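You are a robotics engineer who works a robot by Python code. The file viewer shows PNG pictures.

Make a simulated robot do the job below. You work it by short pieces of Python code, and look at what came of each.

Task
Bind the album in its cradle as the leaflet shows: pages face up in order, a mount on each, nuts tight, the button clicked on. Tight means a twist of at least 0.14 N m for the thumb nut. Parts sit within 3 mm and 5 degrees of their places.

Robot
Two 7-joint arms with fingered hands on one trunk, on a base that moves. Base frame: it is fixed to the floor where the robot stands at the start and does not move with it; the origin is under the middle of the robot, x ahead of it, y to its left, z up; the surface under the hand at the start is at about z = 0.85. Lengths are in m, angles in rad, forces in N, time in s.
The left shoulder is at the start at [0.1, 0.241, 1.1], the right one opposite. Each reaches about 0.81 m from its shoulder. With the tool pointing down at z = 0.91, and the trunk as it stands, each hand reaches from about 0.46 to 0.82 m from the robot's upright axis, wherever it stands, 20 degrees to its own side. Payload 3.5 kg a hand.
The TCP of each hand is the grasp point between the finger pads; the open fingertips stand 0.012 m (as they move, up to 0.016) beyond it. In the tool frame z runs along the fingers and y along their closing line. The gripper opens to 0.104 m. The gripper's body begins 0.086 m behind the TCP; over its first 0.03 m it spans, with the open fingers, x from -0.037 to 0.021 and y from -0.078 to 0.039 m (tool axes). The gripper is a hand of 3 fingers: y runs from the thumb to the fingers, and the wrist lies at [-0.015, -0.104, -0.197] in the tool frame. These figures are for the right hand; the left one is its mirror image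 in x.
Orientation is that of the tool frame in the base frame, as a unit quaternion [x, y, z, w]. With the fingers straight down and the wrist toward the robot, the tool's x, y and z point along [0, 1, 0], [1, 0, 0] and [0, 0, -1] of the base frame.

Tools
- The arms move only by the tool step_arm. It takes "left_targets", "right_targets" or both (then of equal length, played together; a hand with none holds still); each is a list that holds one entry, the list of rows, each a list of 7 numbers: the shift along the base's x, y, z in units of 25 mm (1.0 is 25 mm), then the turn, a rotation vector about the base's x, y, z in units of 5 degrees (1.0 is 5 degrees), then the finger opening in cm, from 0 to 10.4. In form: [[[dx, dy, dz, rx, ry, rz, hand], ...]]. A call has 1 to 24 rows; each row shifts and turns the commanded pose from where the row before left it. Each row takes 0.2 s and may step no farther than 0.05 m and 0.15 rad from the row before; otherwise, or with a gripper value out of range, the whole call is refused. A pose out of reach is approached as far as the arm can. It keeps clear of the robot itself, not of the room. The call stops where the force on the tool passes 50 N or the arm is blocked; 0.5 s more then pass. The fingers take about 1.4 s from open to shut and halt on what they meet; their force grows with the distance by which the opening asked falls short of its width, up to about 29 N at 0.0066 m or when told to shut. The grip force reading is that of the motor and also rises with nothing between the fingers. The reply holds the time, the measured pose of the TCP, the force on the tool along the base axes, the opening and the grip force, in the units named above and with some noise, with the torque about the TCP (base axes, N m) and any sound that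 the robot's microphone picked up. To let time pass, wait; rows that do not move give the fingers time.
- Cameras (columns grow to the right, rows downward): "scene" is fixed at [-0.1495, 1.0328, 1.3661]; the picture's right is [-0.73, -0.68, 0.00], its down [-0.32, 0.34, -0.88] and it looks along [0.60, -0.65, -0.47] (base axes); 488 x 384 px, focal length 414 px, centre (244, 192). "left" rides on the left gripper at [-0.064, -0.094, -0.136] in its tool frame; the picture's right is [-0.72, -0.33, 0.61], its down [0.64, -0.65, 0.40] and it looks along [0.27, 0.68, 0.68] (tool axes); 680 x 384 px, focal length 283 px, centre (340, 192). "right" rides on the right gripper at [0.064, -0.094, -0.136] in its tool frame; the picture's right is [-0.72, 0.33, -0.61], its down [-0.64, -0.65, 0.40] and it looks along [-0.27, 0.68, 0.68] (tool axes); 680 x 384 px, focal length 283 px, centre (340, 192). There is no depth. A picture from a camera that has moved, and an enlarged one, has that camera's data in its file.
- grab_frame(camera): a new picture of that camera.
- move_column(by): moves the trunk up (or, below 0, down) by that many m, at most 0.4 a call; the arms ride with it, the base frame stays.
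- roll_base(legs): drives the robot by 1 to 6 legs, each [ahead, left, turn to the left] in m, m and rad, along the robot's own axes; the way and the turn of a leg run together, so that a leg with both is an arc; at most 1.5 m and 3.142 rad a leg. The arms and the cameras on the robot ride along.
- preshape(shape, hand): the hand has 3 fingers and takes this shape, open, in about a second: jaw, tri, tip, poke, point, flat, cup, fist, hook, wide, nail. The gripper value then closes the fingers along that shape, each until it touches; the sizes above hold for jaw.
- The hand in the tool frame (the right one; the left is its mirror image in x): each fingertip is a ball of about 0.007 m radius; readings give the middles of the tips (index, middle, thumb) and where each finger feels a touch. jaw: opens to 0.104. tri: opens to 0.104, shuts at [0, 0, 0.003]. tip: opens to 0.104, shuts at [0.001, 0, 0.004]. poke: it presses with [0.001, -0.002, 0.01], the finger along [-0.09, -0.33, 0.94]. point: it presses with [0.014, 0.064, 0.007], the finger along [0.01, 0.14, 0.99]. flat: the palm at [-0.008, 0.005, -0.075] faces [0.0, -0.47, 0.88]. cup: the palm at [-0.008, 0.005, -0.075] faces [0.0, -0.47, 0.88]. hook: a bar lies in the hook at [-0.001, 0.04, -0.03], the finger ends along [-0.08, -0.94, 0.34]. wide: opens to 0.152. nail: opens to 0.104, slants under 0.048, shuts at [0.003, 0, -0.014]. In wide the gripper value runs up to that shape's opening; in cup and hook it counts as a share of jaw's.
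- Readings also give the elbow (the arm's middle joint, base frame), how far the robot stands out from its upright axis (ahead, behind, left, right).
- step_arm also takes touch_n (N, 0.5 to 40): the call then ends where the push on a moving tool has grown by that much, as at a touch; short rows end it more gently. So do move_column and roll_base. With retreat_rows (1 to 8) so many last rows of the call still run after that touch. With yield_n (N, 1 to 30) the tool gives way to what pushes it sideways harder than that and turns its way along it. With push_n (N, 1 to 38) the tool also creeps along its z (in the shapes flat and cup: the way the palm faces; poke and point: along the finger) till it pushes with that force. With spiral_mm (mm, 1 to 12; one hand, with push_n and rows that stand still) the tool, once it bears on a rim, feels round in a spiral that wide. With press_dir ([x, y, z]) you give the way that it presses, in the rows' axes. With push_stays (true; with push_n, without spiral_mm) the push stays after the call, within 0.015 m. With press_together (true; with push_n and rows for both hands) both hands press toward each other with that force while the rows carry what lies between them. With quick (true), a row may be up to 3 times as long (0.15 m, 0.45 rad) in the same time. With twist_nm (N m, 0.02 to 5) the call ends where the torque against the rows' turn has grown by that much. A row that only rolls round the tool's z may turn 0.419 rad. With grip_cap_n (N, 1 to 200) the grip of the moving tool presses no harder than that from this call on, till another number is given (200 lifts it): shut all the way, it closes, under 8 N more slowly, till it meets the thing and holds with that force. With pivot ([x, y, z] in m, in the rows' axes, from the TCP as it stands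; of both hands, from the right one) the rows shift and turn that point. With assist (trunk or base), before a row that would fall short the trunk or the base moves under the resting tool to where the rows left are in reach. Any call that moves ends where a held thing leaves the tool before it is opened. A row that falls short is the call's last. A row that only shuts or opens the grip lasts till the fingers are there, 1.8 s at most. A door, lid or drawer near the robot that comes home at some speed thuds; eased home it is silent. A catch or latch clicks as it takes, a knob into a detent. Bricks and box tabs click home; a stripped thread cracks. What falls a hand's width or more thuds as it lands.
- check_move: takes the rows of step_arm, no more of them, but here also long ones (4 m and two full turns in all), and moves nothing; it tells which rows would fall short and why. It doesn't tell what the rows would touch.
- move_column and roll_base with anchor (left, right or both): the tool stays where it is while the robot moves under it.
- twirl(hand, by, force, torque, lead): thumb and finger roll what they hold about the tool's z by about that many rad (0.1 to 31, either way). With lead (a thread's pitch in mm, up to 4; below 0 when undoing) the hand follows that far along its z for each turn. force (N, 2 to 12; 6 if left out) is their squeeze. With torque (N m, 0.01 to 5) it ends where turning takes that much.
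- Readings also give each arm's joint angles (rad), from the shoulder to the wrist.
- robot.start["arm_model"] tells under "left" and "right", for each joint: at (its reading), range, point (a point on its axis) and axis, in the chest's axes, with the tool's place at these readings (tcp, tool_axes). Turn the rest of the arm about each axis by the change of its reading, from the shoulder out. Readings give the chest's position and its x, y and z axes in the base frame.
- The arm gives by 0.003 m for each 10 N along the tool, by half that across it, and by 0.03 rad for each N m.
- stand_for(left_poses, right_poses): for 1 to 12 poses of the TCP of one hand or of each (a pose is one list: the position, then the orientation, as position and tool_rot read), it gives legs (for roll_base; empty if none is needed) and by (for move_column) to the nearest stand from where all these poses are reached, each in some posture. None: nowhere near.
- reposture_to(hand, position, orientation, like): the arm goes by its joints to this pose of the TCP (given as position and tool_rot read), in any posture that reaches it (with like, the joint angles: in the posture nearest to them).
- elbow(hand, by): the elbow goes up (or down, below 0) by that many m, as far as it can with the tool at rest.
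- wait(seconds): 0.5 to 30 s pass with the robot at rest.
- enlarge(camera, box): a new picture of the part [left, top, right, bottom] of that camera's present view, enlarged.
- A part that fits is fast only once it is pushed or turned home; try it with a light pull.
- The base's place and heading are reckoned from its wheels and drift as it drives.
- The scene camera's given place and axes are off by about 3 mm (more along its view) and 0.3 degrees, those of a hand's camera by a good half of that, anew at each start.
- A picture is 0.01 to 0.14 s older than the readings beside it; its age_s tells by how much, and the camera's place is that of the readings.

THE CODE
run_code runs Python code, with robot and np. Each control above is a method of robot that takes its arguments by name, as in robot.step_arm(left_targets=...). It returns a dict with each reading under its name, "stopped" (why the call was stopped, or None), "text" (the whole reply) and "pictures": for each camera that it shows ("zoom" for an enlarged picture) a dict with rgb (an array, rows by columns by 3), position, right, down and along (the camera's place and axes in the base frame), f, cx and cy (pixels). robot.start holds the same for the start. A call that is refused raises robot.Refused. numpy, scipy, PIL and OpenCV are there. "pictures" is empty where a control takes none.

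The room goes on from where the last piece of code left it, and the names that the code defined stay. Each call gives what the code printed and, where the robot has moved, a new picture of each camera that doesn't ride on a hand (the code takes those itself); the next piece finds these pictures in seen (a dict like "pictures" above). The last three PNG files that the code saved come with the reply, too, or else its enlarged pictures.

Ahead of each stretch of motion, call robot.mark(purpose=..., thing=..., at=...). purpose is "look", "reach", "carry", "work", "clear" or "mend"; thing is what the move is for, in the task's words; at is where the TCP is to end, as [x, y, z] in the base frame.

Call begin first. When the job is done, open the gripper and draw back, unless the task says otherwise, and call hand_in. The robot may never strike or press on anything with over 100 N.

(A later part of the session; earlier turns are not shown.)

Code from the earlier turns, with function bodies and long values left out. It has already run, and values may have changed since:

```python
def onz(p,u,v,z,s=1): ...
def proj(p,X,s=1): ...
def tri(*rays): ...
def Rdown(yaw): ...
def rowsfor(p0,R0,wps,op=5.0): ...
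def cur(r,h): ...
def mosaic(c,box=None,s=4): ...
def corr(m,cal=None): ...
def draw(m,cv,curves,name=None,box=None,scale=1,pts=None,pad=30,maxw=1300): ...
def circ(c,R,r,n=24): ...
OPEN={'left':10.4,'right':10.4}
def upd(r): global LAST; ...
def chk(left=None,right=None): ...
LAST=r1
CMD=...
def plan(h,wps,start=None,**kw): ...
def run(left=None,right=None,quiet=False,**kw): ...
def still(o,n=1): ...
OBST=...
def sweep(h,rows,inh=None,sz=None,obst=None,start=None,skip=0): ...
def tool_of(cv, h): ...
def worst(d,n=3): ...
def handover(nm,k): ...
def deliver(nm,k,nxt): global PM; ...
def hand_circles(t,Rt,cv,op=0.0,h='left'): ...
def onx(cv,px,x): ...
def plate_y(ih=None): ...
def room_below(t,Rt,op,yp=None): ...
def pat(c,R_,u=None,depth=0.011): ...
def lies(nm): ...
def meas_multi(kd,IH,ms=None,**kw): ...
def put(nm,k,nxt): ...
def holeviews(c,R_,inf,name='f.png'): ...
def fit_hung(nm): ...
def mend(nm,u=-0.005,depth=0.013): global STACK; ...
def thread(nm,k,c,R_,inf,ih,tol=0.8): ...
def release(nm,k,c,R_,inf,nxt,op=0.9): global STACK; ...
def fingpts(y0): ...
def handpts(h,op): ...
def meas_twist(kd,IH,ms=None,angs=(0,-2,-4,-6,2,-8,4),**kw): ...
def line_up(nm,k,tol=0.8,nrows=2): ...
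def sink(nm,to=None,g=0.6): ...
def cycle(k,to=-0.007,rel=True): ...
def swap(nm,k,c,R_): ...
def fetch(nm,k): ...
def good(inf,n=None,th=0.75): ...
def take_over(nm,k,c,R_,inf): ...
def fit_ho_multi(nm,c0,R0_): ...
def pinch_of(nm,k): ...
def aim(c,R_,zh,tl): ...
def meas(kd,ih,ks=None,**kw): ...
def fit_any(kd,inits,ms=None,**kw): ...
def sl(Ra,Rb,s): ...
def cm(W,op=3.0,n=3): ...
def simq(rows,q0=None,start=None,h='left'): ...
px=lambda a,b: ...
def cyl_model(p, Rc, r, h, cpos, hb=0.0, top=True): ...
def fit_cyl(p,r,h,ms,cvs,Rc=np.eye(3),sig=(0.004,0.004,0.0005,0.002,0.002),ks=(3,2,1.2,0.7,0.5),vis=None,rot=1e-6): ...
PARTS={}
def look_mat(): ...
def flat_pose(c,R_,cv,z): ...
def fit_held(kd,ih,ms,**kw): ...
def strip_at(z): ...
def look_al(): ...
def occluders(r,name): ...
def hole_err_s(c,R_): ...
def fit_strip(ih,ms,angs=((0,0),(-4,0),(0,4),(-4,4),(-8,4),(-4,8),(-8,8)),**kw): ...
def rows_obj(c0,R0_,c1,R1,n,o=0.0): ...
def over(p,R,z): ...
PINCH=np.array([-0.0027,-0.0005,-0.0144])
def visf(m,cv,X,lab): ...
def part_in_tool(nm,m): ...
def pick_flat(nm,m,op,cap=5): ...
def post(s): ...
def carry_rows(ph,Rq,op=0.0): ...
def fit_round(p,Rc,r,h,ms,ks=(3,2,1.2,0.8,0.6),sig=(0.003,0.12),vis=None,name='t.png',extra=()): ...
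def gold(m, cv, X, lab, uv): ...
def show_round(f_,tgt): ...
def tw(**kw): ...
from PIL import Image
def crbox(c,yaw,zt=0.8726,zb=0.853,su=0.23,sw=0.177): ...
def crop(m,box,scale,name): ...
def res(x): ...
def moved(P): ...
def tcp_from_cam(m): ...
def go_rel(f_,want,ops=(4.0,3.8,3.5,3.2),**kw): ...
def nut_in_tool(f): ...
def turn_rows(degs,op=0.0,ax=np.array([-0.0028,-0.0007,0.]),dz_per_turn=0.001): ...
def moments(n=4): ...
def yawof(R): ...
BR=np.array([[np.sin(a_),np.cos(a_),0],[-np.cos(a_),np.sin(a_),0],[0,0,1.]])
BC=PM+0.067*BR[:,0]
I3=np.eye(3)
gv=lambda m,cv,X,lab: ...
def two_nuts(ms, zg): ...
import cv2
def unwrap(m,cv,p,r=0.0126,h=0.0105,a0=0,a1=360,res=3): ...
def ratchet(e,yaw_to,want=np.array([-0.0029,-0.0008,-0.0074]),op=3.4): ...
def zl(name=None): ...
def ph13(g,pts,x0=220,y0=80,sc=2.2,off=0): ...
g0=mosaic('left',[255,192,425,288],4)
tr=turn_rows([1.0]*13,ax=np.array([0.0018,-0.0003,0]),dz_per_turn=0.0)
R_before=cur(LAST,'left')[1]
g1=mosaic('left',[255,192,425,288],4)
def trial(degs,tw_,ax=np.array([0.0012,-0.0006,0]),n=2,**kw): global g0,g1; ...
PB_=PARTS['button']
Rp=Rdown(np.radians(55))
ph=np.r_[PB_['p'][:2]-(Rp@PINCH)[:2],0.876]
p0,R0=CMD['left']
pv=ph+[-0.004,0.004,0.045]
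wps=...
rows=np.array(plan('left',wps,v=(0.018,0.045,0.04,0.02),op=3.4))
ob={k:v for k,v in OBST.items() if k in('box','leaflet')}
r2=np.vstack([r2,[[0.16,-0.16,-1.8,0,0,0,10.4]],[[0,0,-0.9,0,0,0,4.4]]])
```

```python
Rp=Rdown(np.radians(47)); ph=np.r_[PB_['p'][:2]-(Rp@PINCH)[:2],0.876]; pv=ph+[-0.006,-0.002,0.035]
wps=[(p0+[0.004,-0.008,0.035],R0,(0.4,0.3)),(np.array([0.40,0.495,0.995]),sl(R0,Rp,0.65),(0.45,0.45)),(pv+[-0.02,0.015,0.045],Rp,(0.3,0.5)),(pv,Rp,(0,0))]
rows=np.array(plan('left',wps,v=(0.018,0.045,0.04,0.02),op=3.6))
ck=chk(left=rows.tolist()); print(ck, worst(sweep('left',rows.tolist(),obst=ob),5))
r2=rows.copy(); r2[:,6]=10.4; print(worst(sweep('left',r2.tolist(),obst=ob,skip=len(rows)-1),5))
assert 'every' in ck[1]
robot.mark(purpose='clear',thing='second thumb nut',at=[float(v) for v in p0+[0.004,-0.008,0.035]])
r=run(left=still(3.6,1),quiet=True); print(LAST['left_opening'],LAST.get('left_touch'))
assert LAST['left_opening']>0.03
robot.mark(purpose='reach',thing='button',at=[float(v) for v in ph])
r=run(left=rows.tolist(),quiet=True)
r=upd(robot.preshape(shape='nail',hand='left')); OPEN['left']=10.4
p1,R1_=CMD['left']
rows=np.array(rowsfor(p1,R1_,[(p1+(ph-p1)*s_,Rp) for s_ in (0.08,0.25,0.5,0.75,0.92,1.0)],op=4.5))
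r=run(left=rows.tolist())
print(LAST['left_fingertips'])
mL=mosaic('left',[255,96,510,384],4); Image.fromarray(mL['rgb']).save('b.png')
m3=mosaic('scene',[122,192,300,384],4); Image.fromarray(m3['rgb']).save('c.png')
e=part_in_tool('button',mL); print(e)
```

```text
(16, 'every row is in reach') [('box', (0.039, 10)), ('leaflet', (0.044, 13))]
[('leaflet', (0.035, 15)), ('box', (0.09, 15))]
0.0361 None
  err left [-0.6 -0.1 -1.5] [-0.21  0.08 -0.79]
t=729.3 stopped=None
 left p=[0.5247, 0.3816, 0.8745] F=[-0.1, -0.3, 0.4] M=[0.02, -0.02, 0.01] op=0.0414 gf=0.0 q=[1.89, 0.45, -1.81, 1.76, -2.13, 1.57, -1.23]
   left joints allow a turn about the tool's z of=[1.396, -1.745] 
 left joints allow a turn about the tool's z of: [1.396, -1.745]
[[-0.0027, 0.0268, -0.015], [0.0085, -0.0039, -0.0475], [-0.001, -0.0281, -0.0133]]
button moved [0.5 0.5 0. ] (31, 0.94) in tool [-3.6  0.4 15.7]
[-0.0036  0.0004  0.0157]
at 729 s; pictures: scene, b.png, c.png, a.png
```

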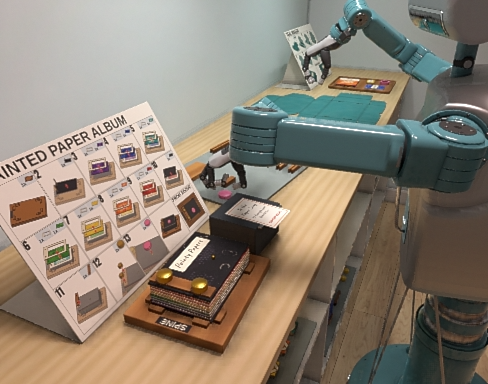

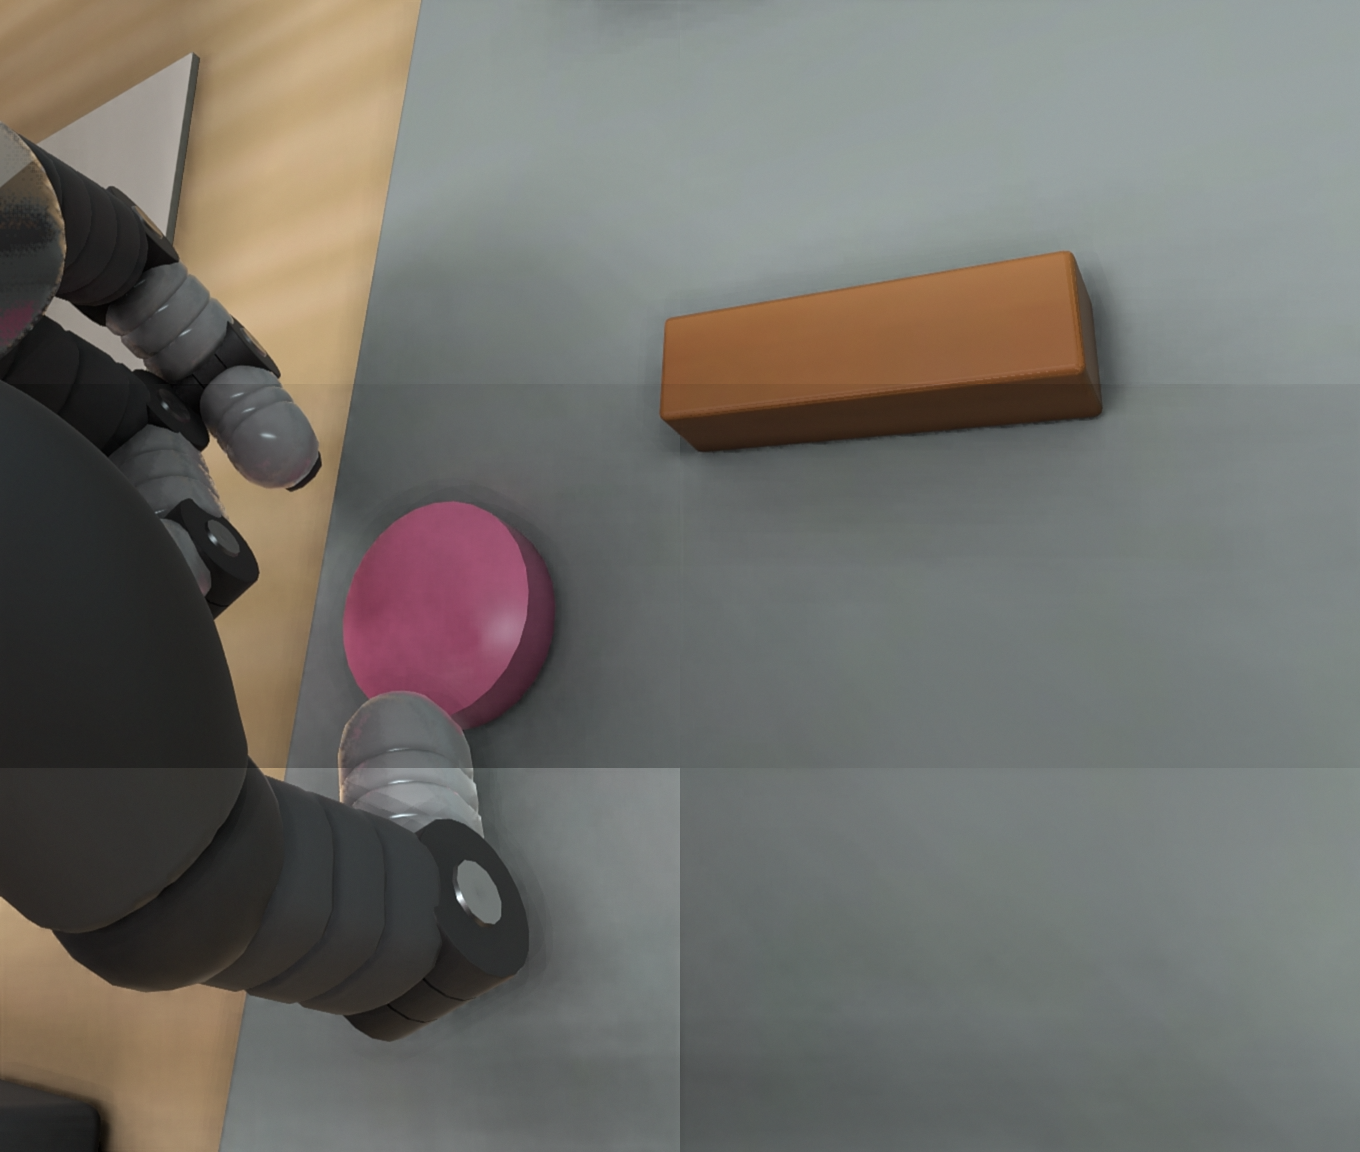

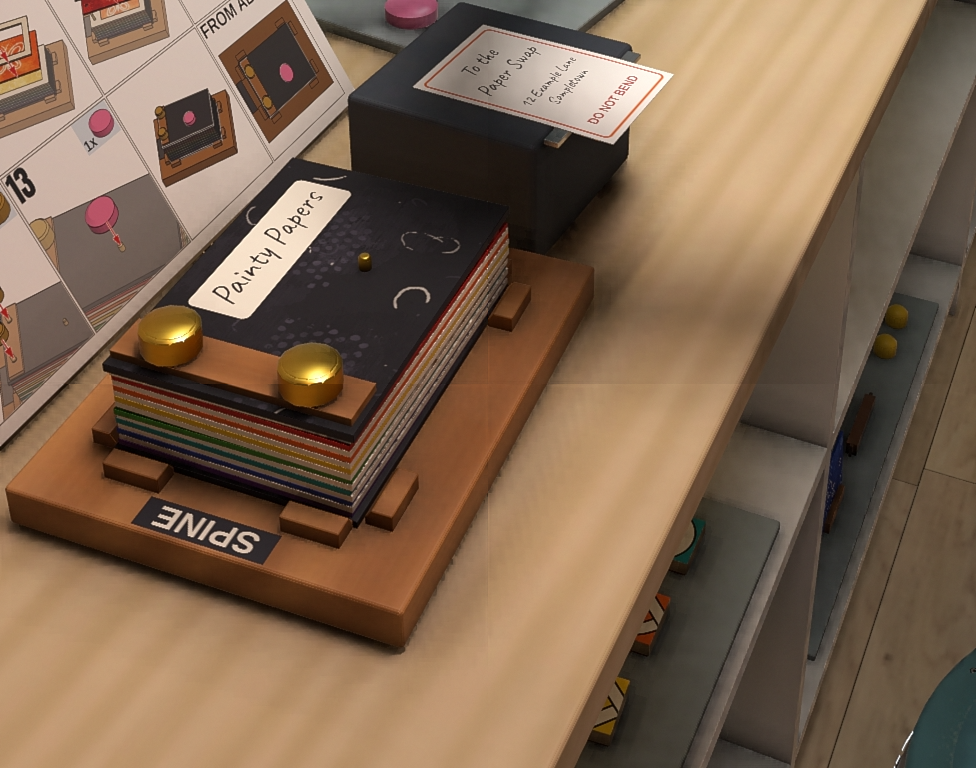

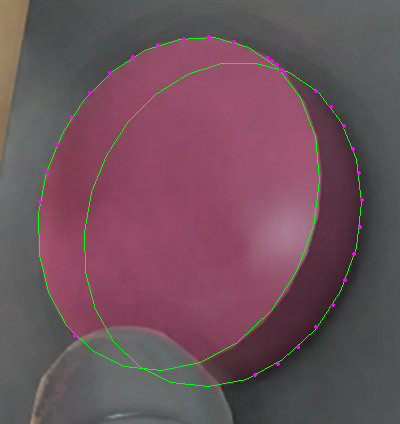

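```python
z=robot.enlarge(camera='scene',box=[173,225,254,289])['pictures']['zoom']; z['name']='scene'; ZS=z; czs=corr(z)
st0=np.array([0.297,0.6365,0.922])
draw(z,czs,[circ(st0,I3,0.003),circ(st0+[0,0,0.006],I3,0.003)],name='s.png',scale=12,pad=25)
print(proj(czs,np.vstack([circ(st0,I3,0.003),circ(st0+[0,0,0.006],I3,0.003)])).min(0)-25)
robot.mark(purpose='reach',thing='button',at=[float(ph[0]),float(ph[1]),0.852])
r=pick_flat('button',mL,4.4,cap=7)
print(LAST['left_position'],CMD['left'][0],LAST['left_opening'],LAST['left_finger_force'],LAST.get('left_touch'))
mL=mosaic('left',[255,96,510,384],4); Image.fromarray(mL['rgb']).save('b.png')
Image.open('s.png').save('s2.png')
```

```text
[207.7894 151.1986]
button moved [0.5 0.5 0. ] (31, 0.94) in tool [-3.6  0.4 15.7]
  (cmd reset) left [ 0.3436 -0.0917 -2.6   ] [-0.1066  0.042  -0.7943]
standing [0.5269, 0.3816, 0.8531] [[-0.0052, 0.0263, -0.0065], None, None] [-0.06, -0.24, 0.69]
  (cmd reset) left [-0.7 -0.7 -1. ] [ 0.0636 -0.149   0.0001]
[0.5262, 0.3809, 0.8521] [[-0.0022, 0.0211, -0.0145], [0.0089, -0.0029, -0.0596], [-0.0019, -0.023, -0.0151]] [[-0.0026, 0.0155, -0.0132], None, [-0.0024, -0.0179, -0.0145]] 0.0283 7.6
[0.5262, 0.3809, 0.8521] [0.5262 0.3809 0.8521] 0.0283 7.6 [[-0.0026, 0.0155, -0.0132], None, [-0.0024, -0.0179, -0.0145]]
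at 734 s; pictures: scene, a.png, b.png, s2.png
```

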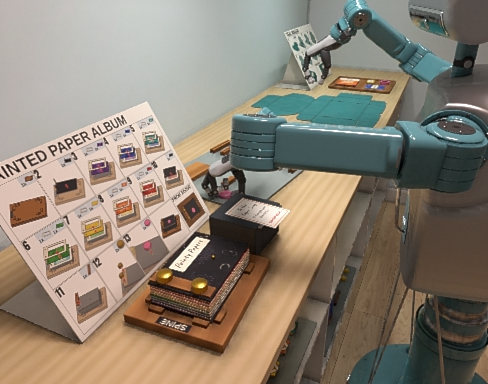

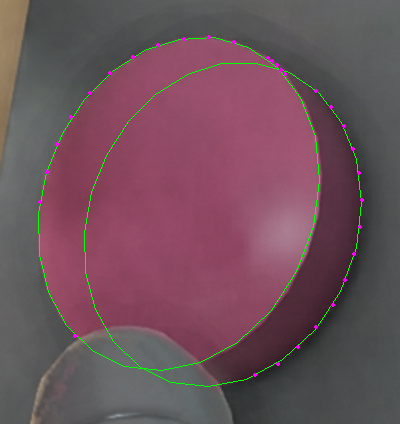

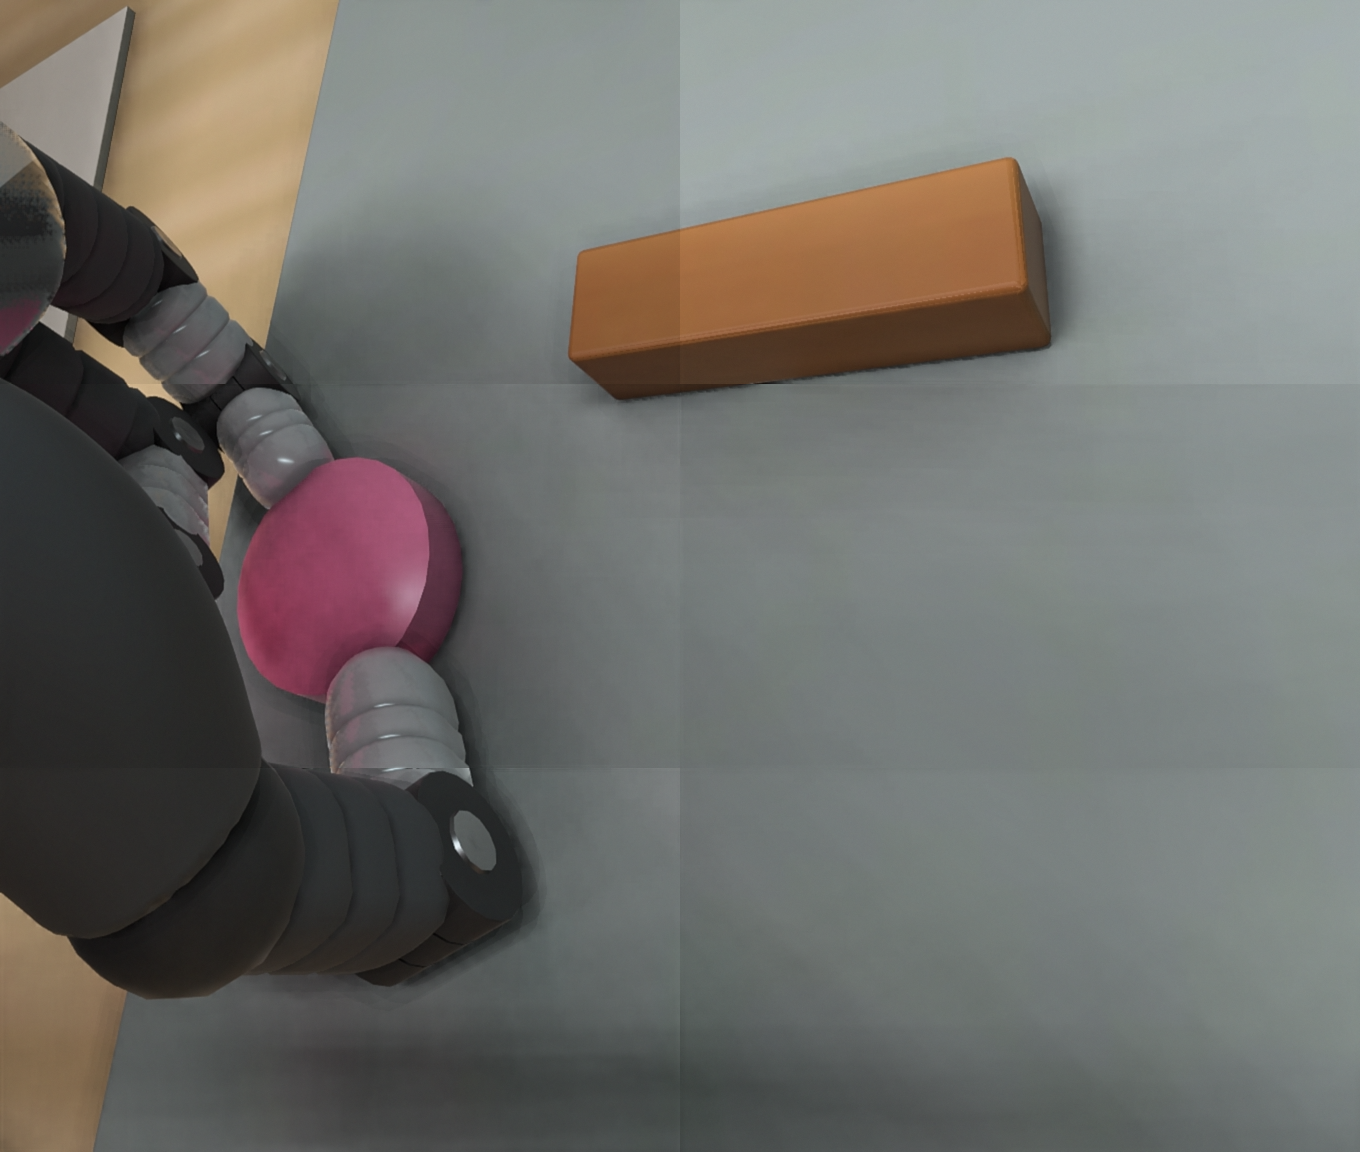

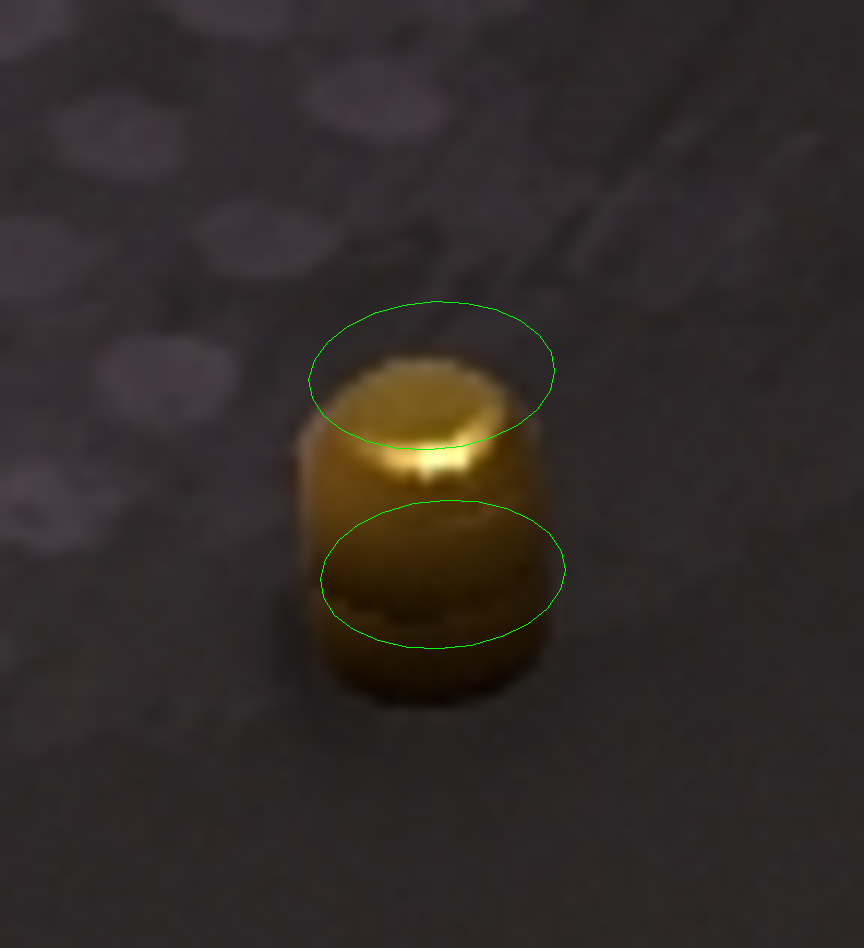

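```python
ZC=0.9215
STUD=onz(czs,207+434/12-0.46,151+634/12-0.46,ZC); stt=onz(czs,207+420/12-0.46,151+405/12-0.46,ZC+0.007); print(STUD,stt)
STUD[:2]=(STUD[:2]+stt[:2])/2; MCOV=m3
def pink(m,cv,X,lab,uv=None):
    if uv is None: uv=proj(cv,X)
    ctr=uv.mean(0); d=ctr-uv; d/=np.linalg.norm(d,axis=1)[:,None]
    q=(uv+d*(7 if m['name']=='left' else 3.5)); H,W=m['rgb'].shape[:2]
    c_=m['rgb'][np.clip(q[:,1].astype(int),0,H-1),np.clip(q[:,0].astype(int),0,W-1)].astype(float)
    return (c_[:,0]>1.45*c_[:,1])&(c_[:,2]>0.95*c_[:,1])
fb=fit_round(PB_['p'],I3,PB_['r'],PB_['h'],[mL],sig=(0.003,0.03),vis=pink,name='t.png'); print(nut_in_tool(fb)*1000,fb['inl'],fb['R'][:,2])
BB=np.array([-0.003,-0.001,-0.0079])
Rq=Rdown(np.radians(68)); ph=STUD+[0,0,0.013]-Rq@BB-np.array([0.0003,0.0003,-0.001])
rows=carry_rows(ph,Rq); print(np.array(rows)[-8:].round(2),len(rows),ph)
```

```text
[0.2962 0.6378 0.9215] [0.2961 0.6379 0.9285]
[-2.0807 -0.5327 -8.5051] 0.95 [0.0084 0.0086 0.9999]
(18, 'every row is in reach') [('leaflet', (0.031, 4)), ('box', (0.031, 6))]
[[-0.97  1.17 -0.27  0.    0.    0.35  0.  ]
 [-0.83  1.02 -0.28  0.    0.    0.28  0.  ]
 [-0.52  0.66 -0.25  0.    0.    0.17  0.  ]
 [-0.32  0.43 -0.24  0.    0.    0.09  0.  ]
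 [-0.26  0.39 -0.34  0.    0.    0.06  0.  ]
 [-0.16  0.3  -0.47  0.    0.    0.01  0.  ]
 [-0.12  0.25 -0.43  0.    0.    0.    0.  ]
 [ 0.    0.    0.    0.    0.    0.    0.  ]] 18 [0.2935 0.6396 0.9276]
at 734 s; pictures: scene, t.png
```

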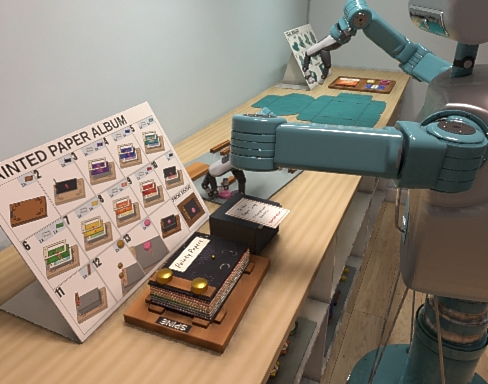

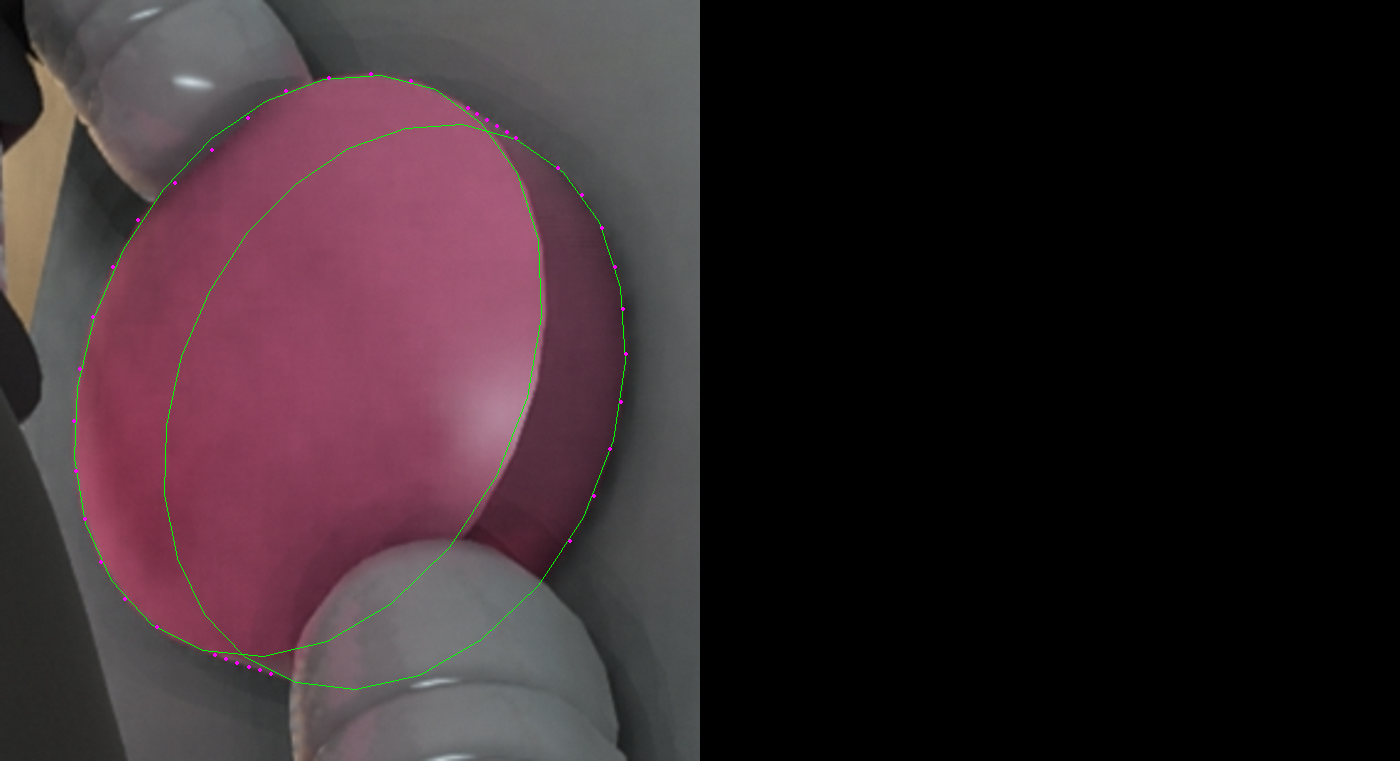

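```python
BB=np.array([-0.0022,-0.0006,-0.0083])
ph=STUD+[0,0,0.013]-Rq@BB-np.array([0.0003,0.0003,-0.001])
rows=carry_rows(ph,Rq)
robot.mark(purpose='carry',thing='button',at=[float(v) for v in ph-[0,0,0.011]])
r=run(left=rows)
print(LAST['left_fingertips'],LAST.get('left_touch'))
ms=[mosaic('left',[255,96,510,384],4),mosaic('scene',[122,192,300,384],4)]
Image.fromarray(ms[0]['rgb']).save('a.png'); Image.fromarray(ms[1]['rgb']).save('b.png')
tp,Rt=tool_of(corr(ms[0]),'left')
f_=fit_round(tp+Rt@BB,I3,PB_['r'],PB_['h'],ms,sig=(0.003,0.1),vis=pink,name='t.png')
show_round(f_,STUD+[0,0,0.007]); print(f_['p'])
```

```text
(18, 'every row is in reach') [('leaflet', (0.031, 4)), ('box', (0.031, 6))]
  err left [-1.3  0.7 -1.8] [-0.34  0.07 -0.15]
t=737.7 stopped=None
 left p=[0.2928, 0.6396, 0.9254] F=[0.4, 0.2, 0.2] M=[0.02, -0.01, -0.02] op=0.0282 gf=7.0 q=[2.04, 1.56, -1.74, 2.35, -2.16, 1.7, -1.48]
   left_touch=[[-0.002, 0.016, -0.0151], None, [-0.0024, -0.0174, -0.0138]]
   left joints allow a turn about the tool's z of=[1.047, -4.887] 
 left joints allow a turn about the tool's z of: [1.047, -4.887]
[[-0.0022, 0.0211, -0.0145], [0.0089, -0.0029, -0.0596], [-0.0019, -0.023, -0.0151]] [[-0.002, 0.016, -0.0151], None, [-0.0024, -0.0174, -0.0138]]
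[40, 26] 0.94 off target (u,w,z) [-1.3 -0.4  4. ] axis in tool [-0.5  0.9] axis (u,w) [-0.7  1.2] in tool [-2.1 -0.4 -8.2] tool-cmd [-0.6  1.2 -2.9] sd [ 0.5  0.5  0.6 11.5 16.2]
[0.2953 0.6389 0.9325]
at 738 s; pictures: scene, a.png, b.png, t.png
```

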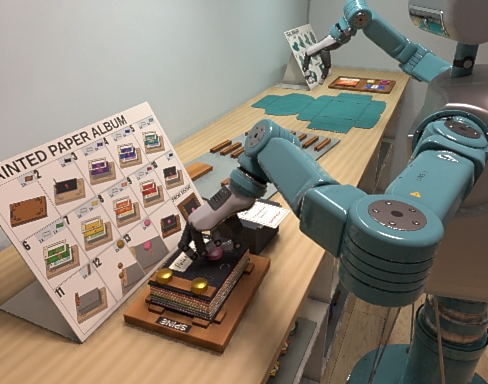

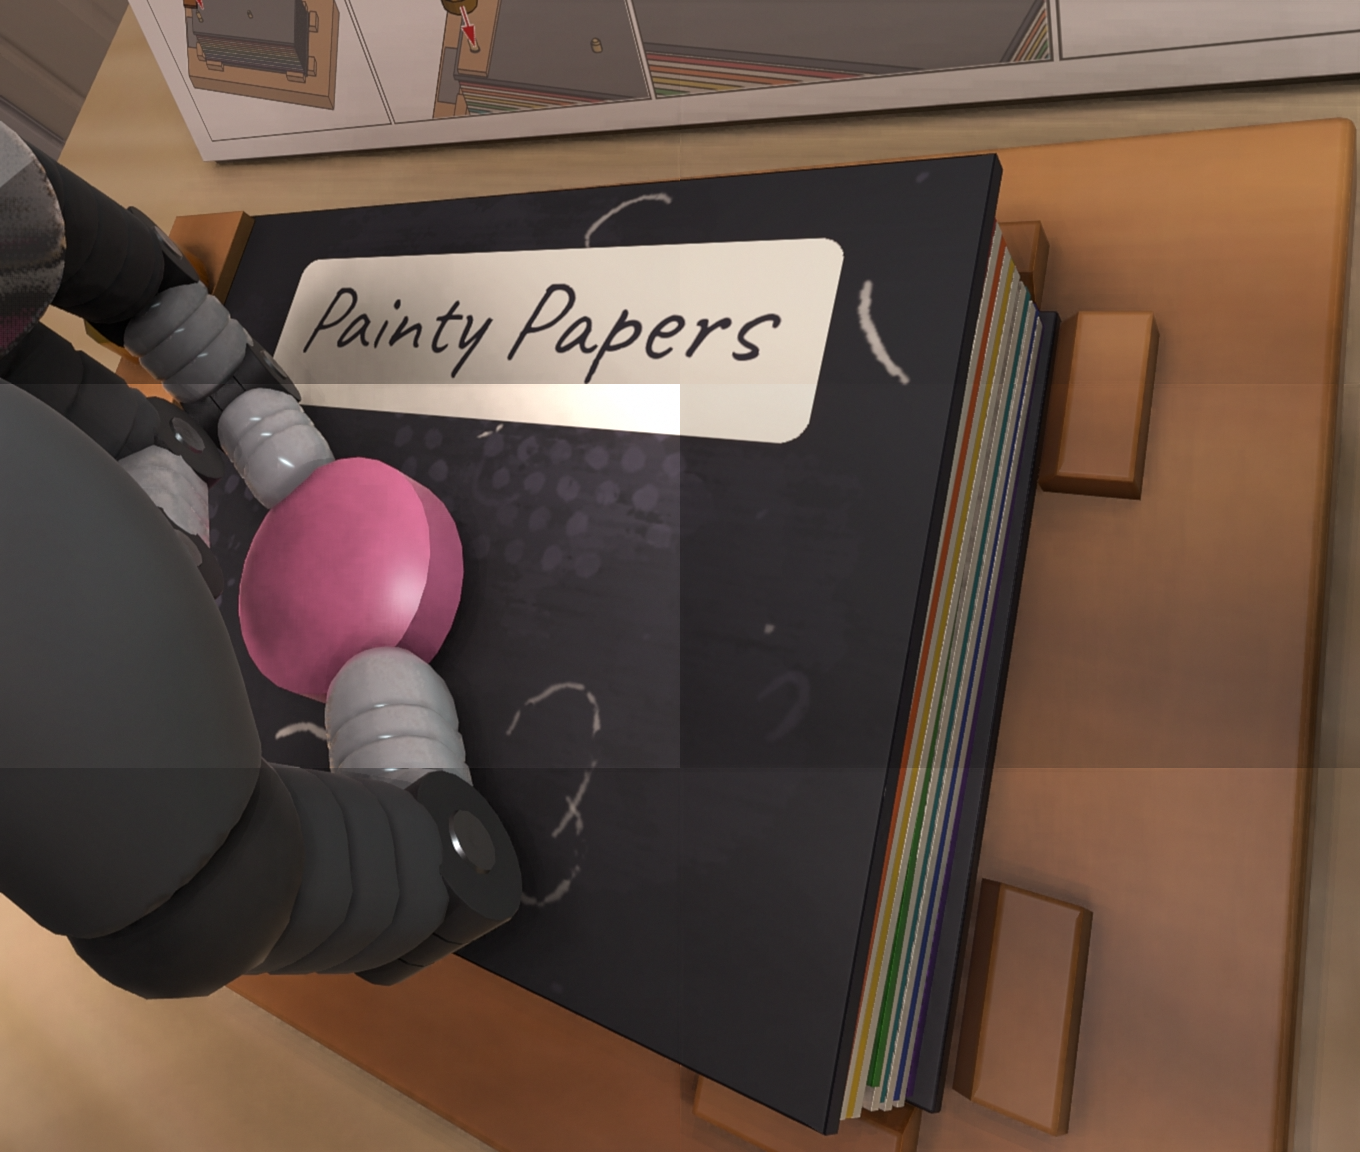

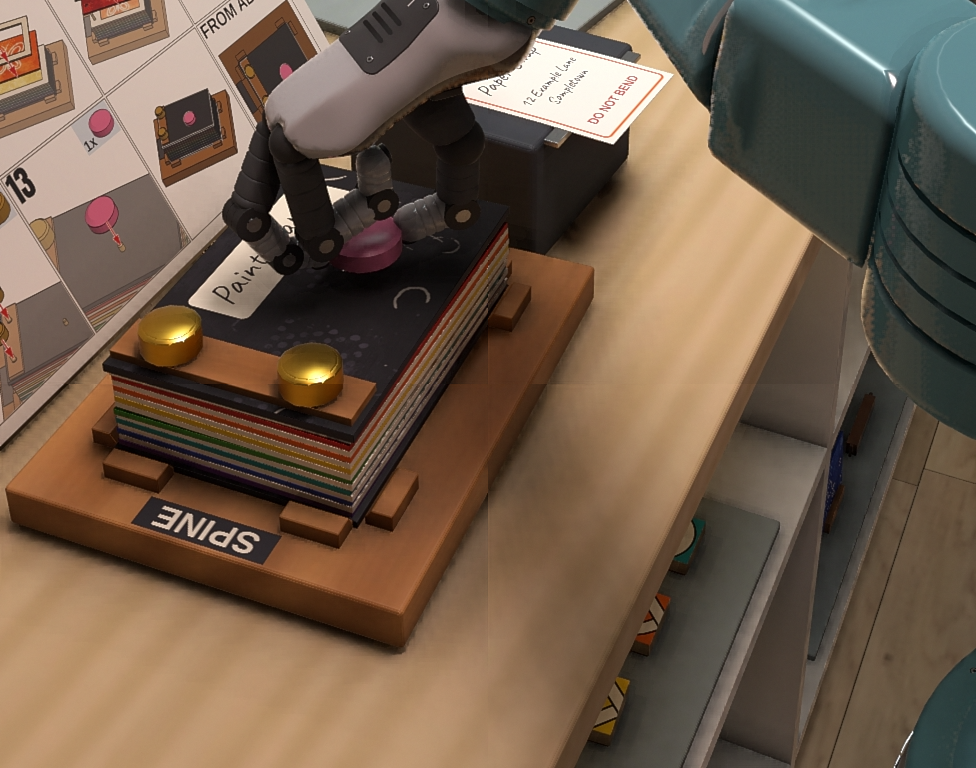

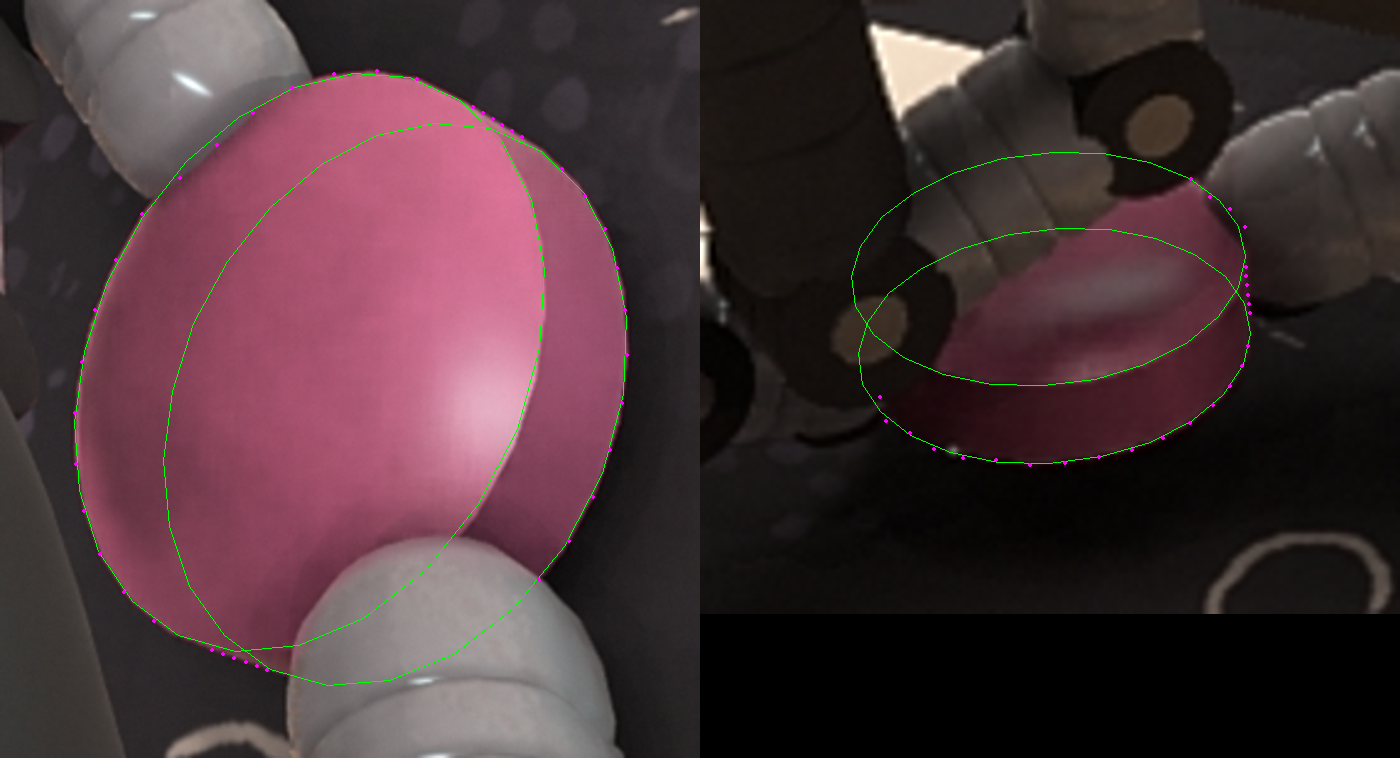

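```python
def ortho(m,cv,z,c=None,hu=0.09,hw=0.065,res=0.0002):
    c=np.r_[BC[:2],z] if c is None else c
    u=np.arange(-hu,hu,res); w=np.arange(hw,-hw,-res)
    X=np.r_[c[:2],z]+u[None,:,None]*BR[:,0]+w[:,None,None]*BR[:,1]
    uv=proj(cv,X.reshape(-1,3)).reshape(len(w),len(u),2).astype(np.float32)
    return cv2.remap(m['rgb'],uv[...,0],uv[...,1],cv2.INTER_CUBIC)
def hpf(im):
    g=np.log(im.astype(np.float32).mean(2)+8); g=cv2.GaussianBlur(g,(0,0),2.0); return g-cv2.GaussianBlur(g,(0,0),12)
cvl=f_['cvs'][0]; cS=corr(MCOV)
oS=ortho(MCOV,cS,ZC); oL=ortho(ms[0],cvl,ZC)
Image.fromarray(np.vstack([oS,oL])).save('o.png')
hS,hL=hpf(oS),hpf(oL); pts=[]
def match(uu,ww,hs=45,sr=22):
    x=int((uu+0.09)/0.0002); y=int((0.065-ww)/0.0002)
    T=hS[y-hs:y+hs,x-hs:x+hs]; S_=hL[y-hs-sr:y+hs+sr,x-hs-sr:x+hs+sr]
    R_m=cv2.matchTemplate(S_,T,cv2.TM_CCOEFF_NORMED); _,mx,_,l=cv2.minMaxLoc(R_m)
    def sub(a,b,c): return 0.5*(a-c)/(a-2*b+c)
    if not(0<l[0]<2*sr and 0<l[1]<2*sr): return None
    dx=l[0]+sub(*R_m[l[1],l[0]-1:l[0]+2])-sr; dy_=l[1]+sub(*R_m[l[1]-1:l[1]+2,l[0]])-sr
    return dx*0.2,-dy_*0.2,mx
for uu,ww in [(-0.025,0.032),(-0.005,0.032),(0.015,0.032),(0.035,0.032),(0.052,0.038),(0.052,0.022),(0.065,0.03),(0.04,-0.025),(0.04,-0.04),(0.012,0.012),(0.03,0.008)]:
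    mm=match(uu,ww); 
    if mm:
        Xs=np.r_[BC[:2],ZC]+uu*BR[:,0]+ww*BR[:,1]; Xl=Xs+(mm[0]*BR[:,0]+mm[1]*BR[:,1])/1000
        t_=tri((cS['position'],(Xs-cS['position'])/np.linalg.norm(Xs-cS['position'])),(cvl['position'],(Xl-cvl['position'])/np.linalg.norm(Xl-cvl['position'])))
        print(uu,ww,np.round(mm,2),'z',t_[0][2].round(4),'miss',round(t_[1][0]*2000,2)); pts.append((Xs,Xl,mm[2]))
```

```text
-0.025 0.032 [ 1.22 -0.31  0.97] z 0.921 miss 0.38
-0.005 0.032 [ 1.21 -0.28  0.97] z 0.9209 miss 0.36
0.015 0.032 [ 1.14 -0.14  0.98] z 0.9209 miss 0.24
0.035 0.032 [ 1.06 -0.21  0.96] z 0.9209 miss 0.3
0.052 0.038 [ 1.   -0.26  0.96] z 0.9209 miss 0.33
0.052 0.022 [ 1.04 -0.07  0.96] z 0.9209 miss 0.21
0.065 0.03 [ 0.85 -0.13  0.96] z 0.921 miss 0.22
0.04 -0.025 [1.23 0.02 0.9 ] z 0.9209 miss 0.31
0.04 -0.04 [1.36 0.2  0.49] z 0.9208 miss 0.23
0.012 0.012 [ 1.4  -0.04  0.84] z 0.9208 miss 0.25
0.03 0.008 [ 1.14 -0.05  0.99] z 0.9209 miss 0.24
at 738 s; pictures: o.png
```

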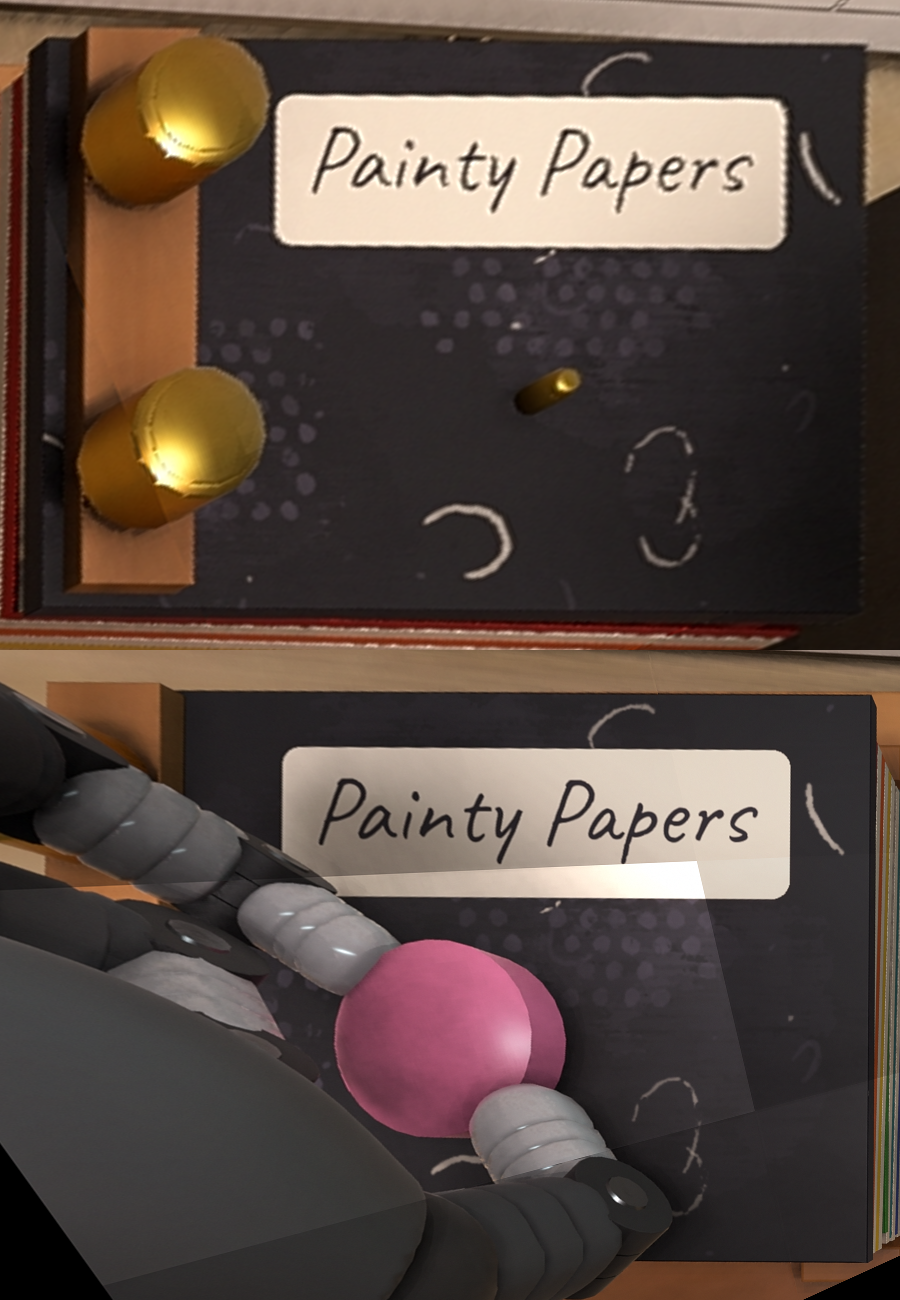

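```python
STUD=onz(czs,207+434/12-0.46,151+634/12-0.46,0.9209); print(STUD)
p0,R0=CMD['left']; d=np.r_[STUD[:2]-f_['p'][:2],0]; print(d*1000)
wps=[(p0+d+[0,0,-0.001],R0),(p0+d+[0,0,-0.0025],R0)]+[(p0+d+[0,0,-0.0025-0.002*k],R0) for k in range(1,6)]
rows=rowsfor(p0,R0,wps,op=0.0)
z0=LAST['left_position'][2]
r=run(left=rows,touch_n=2.5)
print('down',(z0-LAST['left_position'][2])*1000, LAST['left_fingertips'],LAST.get('left_touch'))
ms=[mosaic('left',[255,96,510,384],4),mosaic('scene',[122,192,300,384],4)]
Image.fromarray(ms[1]['rgb']).save('b.png')
tp,Rt=tool_of(corr(ms[0]),'left')
f_=fit_round(tp+Rt@BB,I3,PB_['r'],PB_['h'],ms,sig=(0.003,0.1),vis=pink,name='t.png')
show_round(f_,STUD); print(f_['p'])
```

```text
[0.2968 0.6373 0.9209]
[ 1.4942 -1.6928  0.    ]
  err left [ 0.9 -0.8 -0.9] [-0.25 -0.07 -0.01]
t=739.5 stopped=None
 left p=[0.2964, 0.6364, 0.9138] F=[0.1, 1.7, 1.5] M=[-0.01, 0.0, -0.01] op=0.0282 gf=7.3 q=[2.01, 1.55, -1.76, 2.35, -2.18, 1.68, -1.44]
   left_touch=[[-0.0025, 0.0162, -0.0148], None, [-0.0023, -0.0168, -0.0143]]
   left joints allow a turn about the tool's z of=[1.047, -4.887] 
 left joints allow a turn about the tool's z of: [1.047, -4.887]
down 11.600000000000055 [[-0.0022, 0.0211, -0.0145], [0.0089, -0.0029, -0.0596], [-0.0019, -0.023, -0.0151]] [[-0.0025, 0.0162, -0.0148], None, [-0.0023, -0.0168, -0.0143]]
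[40, 25] 0.95 off target (u,w,z) [0.7 0.5 1.7] axis in tool [-0.4 -0.4] axis (u,w) [0.4 0.2] in tool [-1.7  0.  -8.5] tool-cmd [ 0.3  0.1 -0.6] sd [ 0.5  0.5  0.6 11.8 16.7]
[0.2975 0.6368 0.9226]
at 739 s; pictures: scene, b.png, t.png
```

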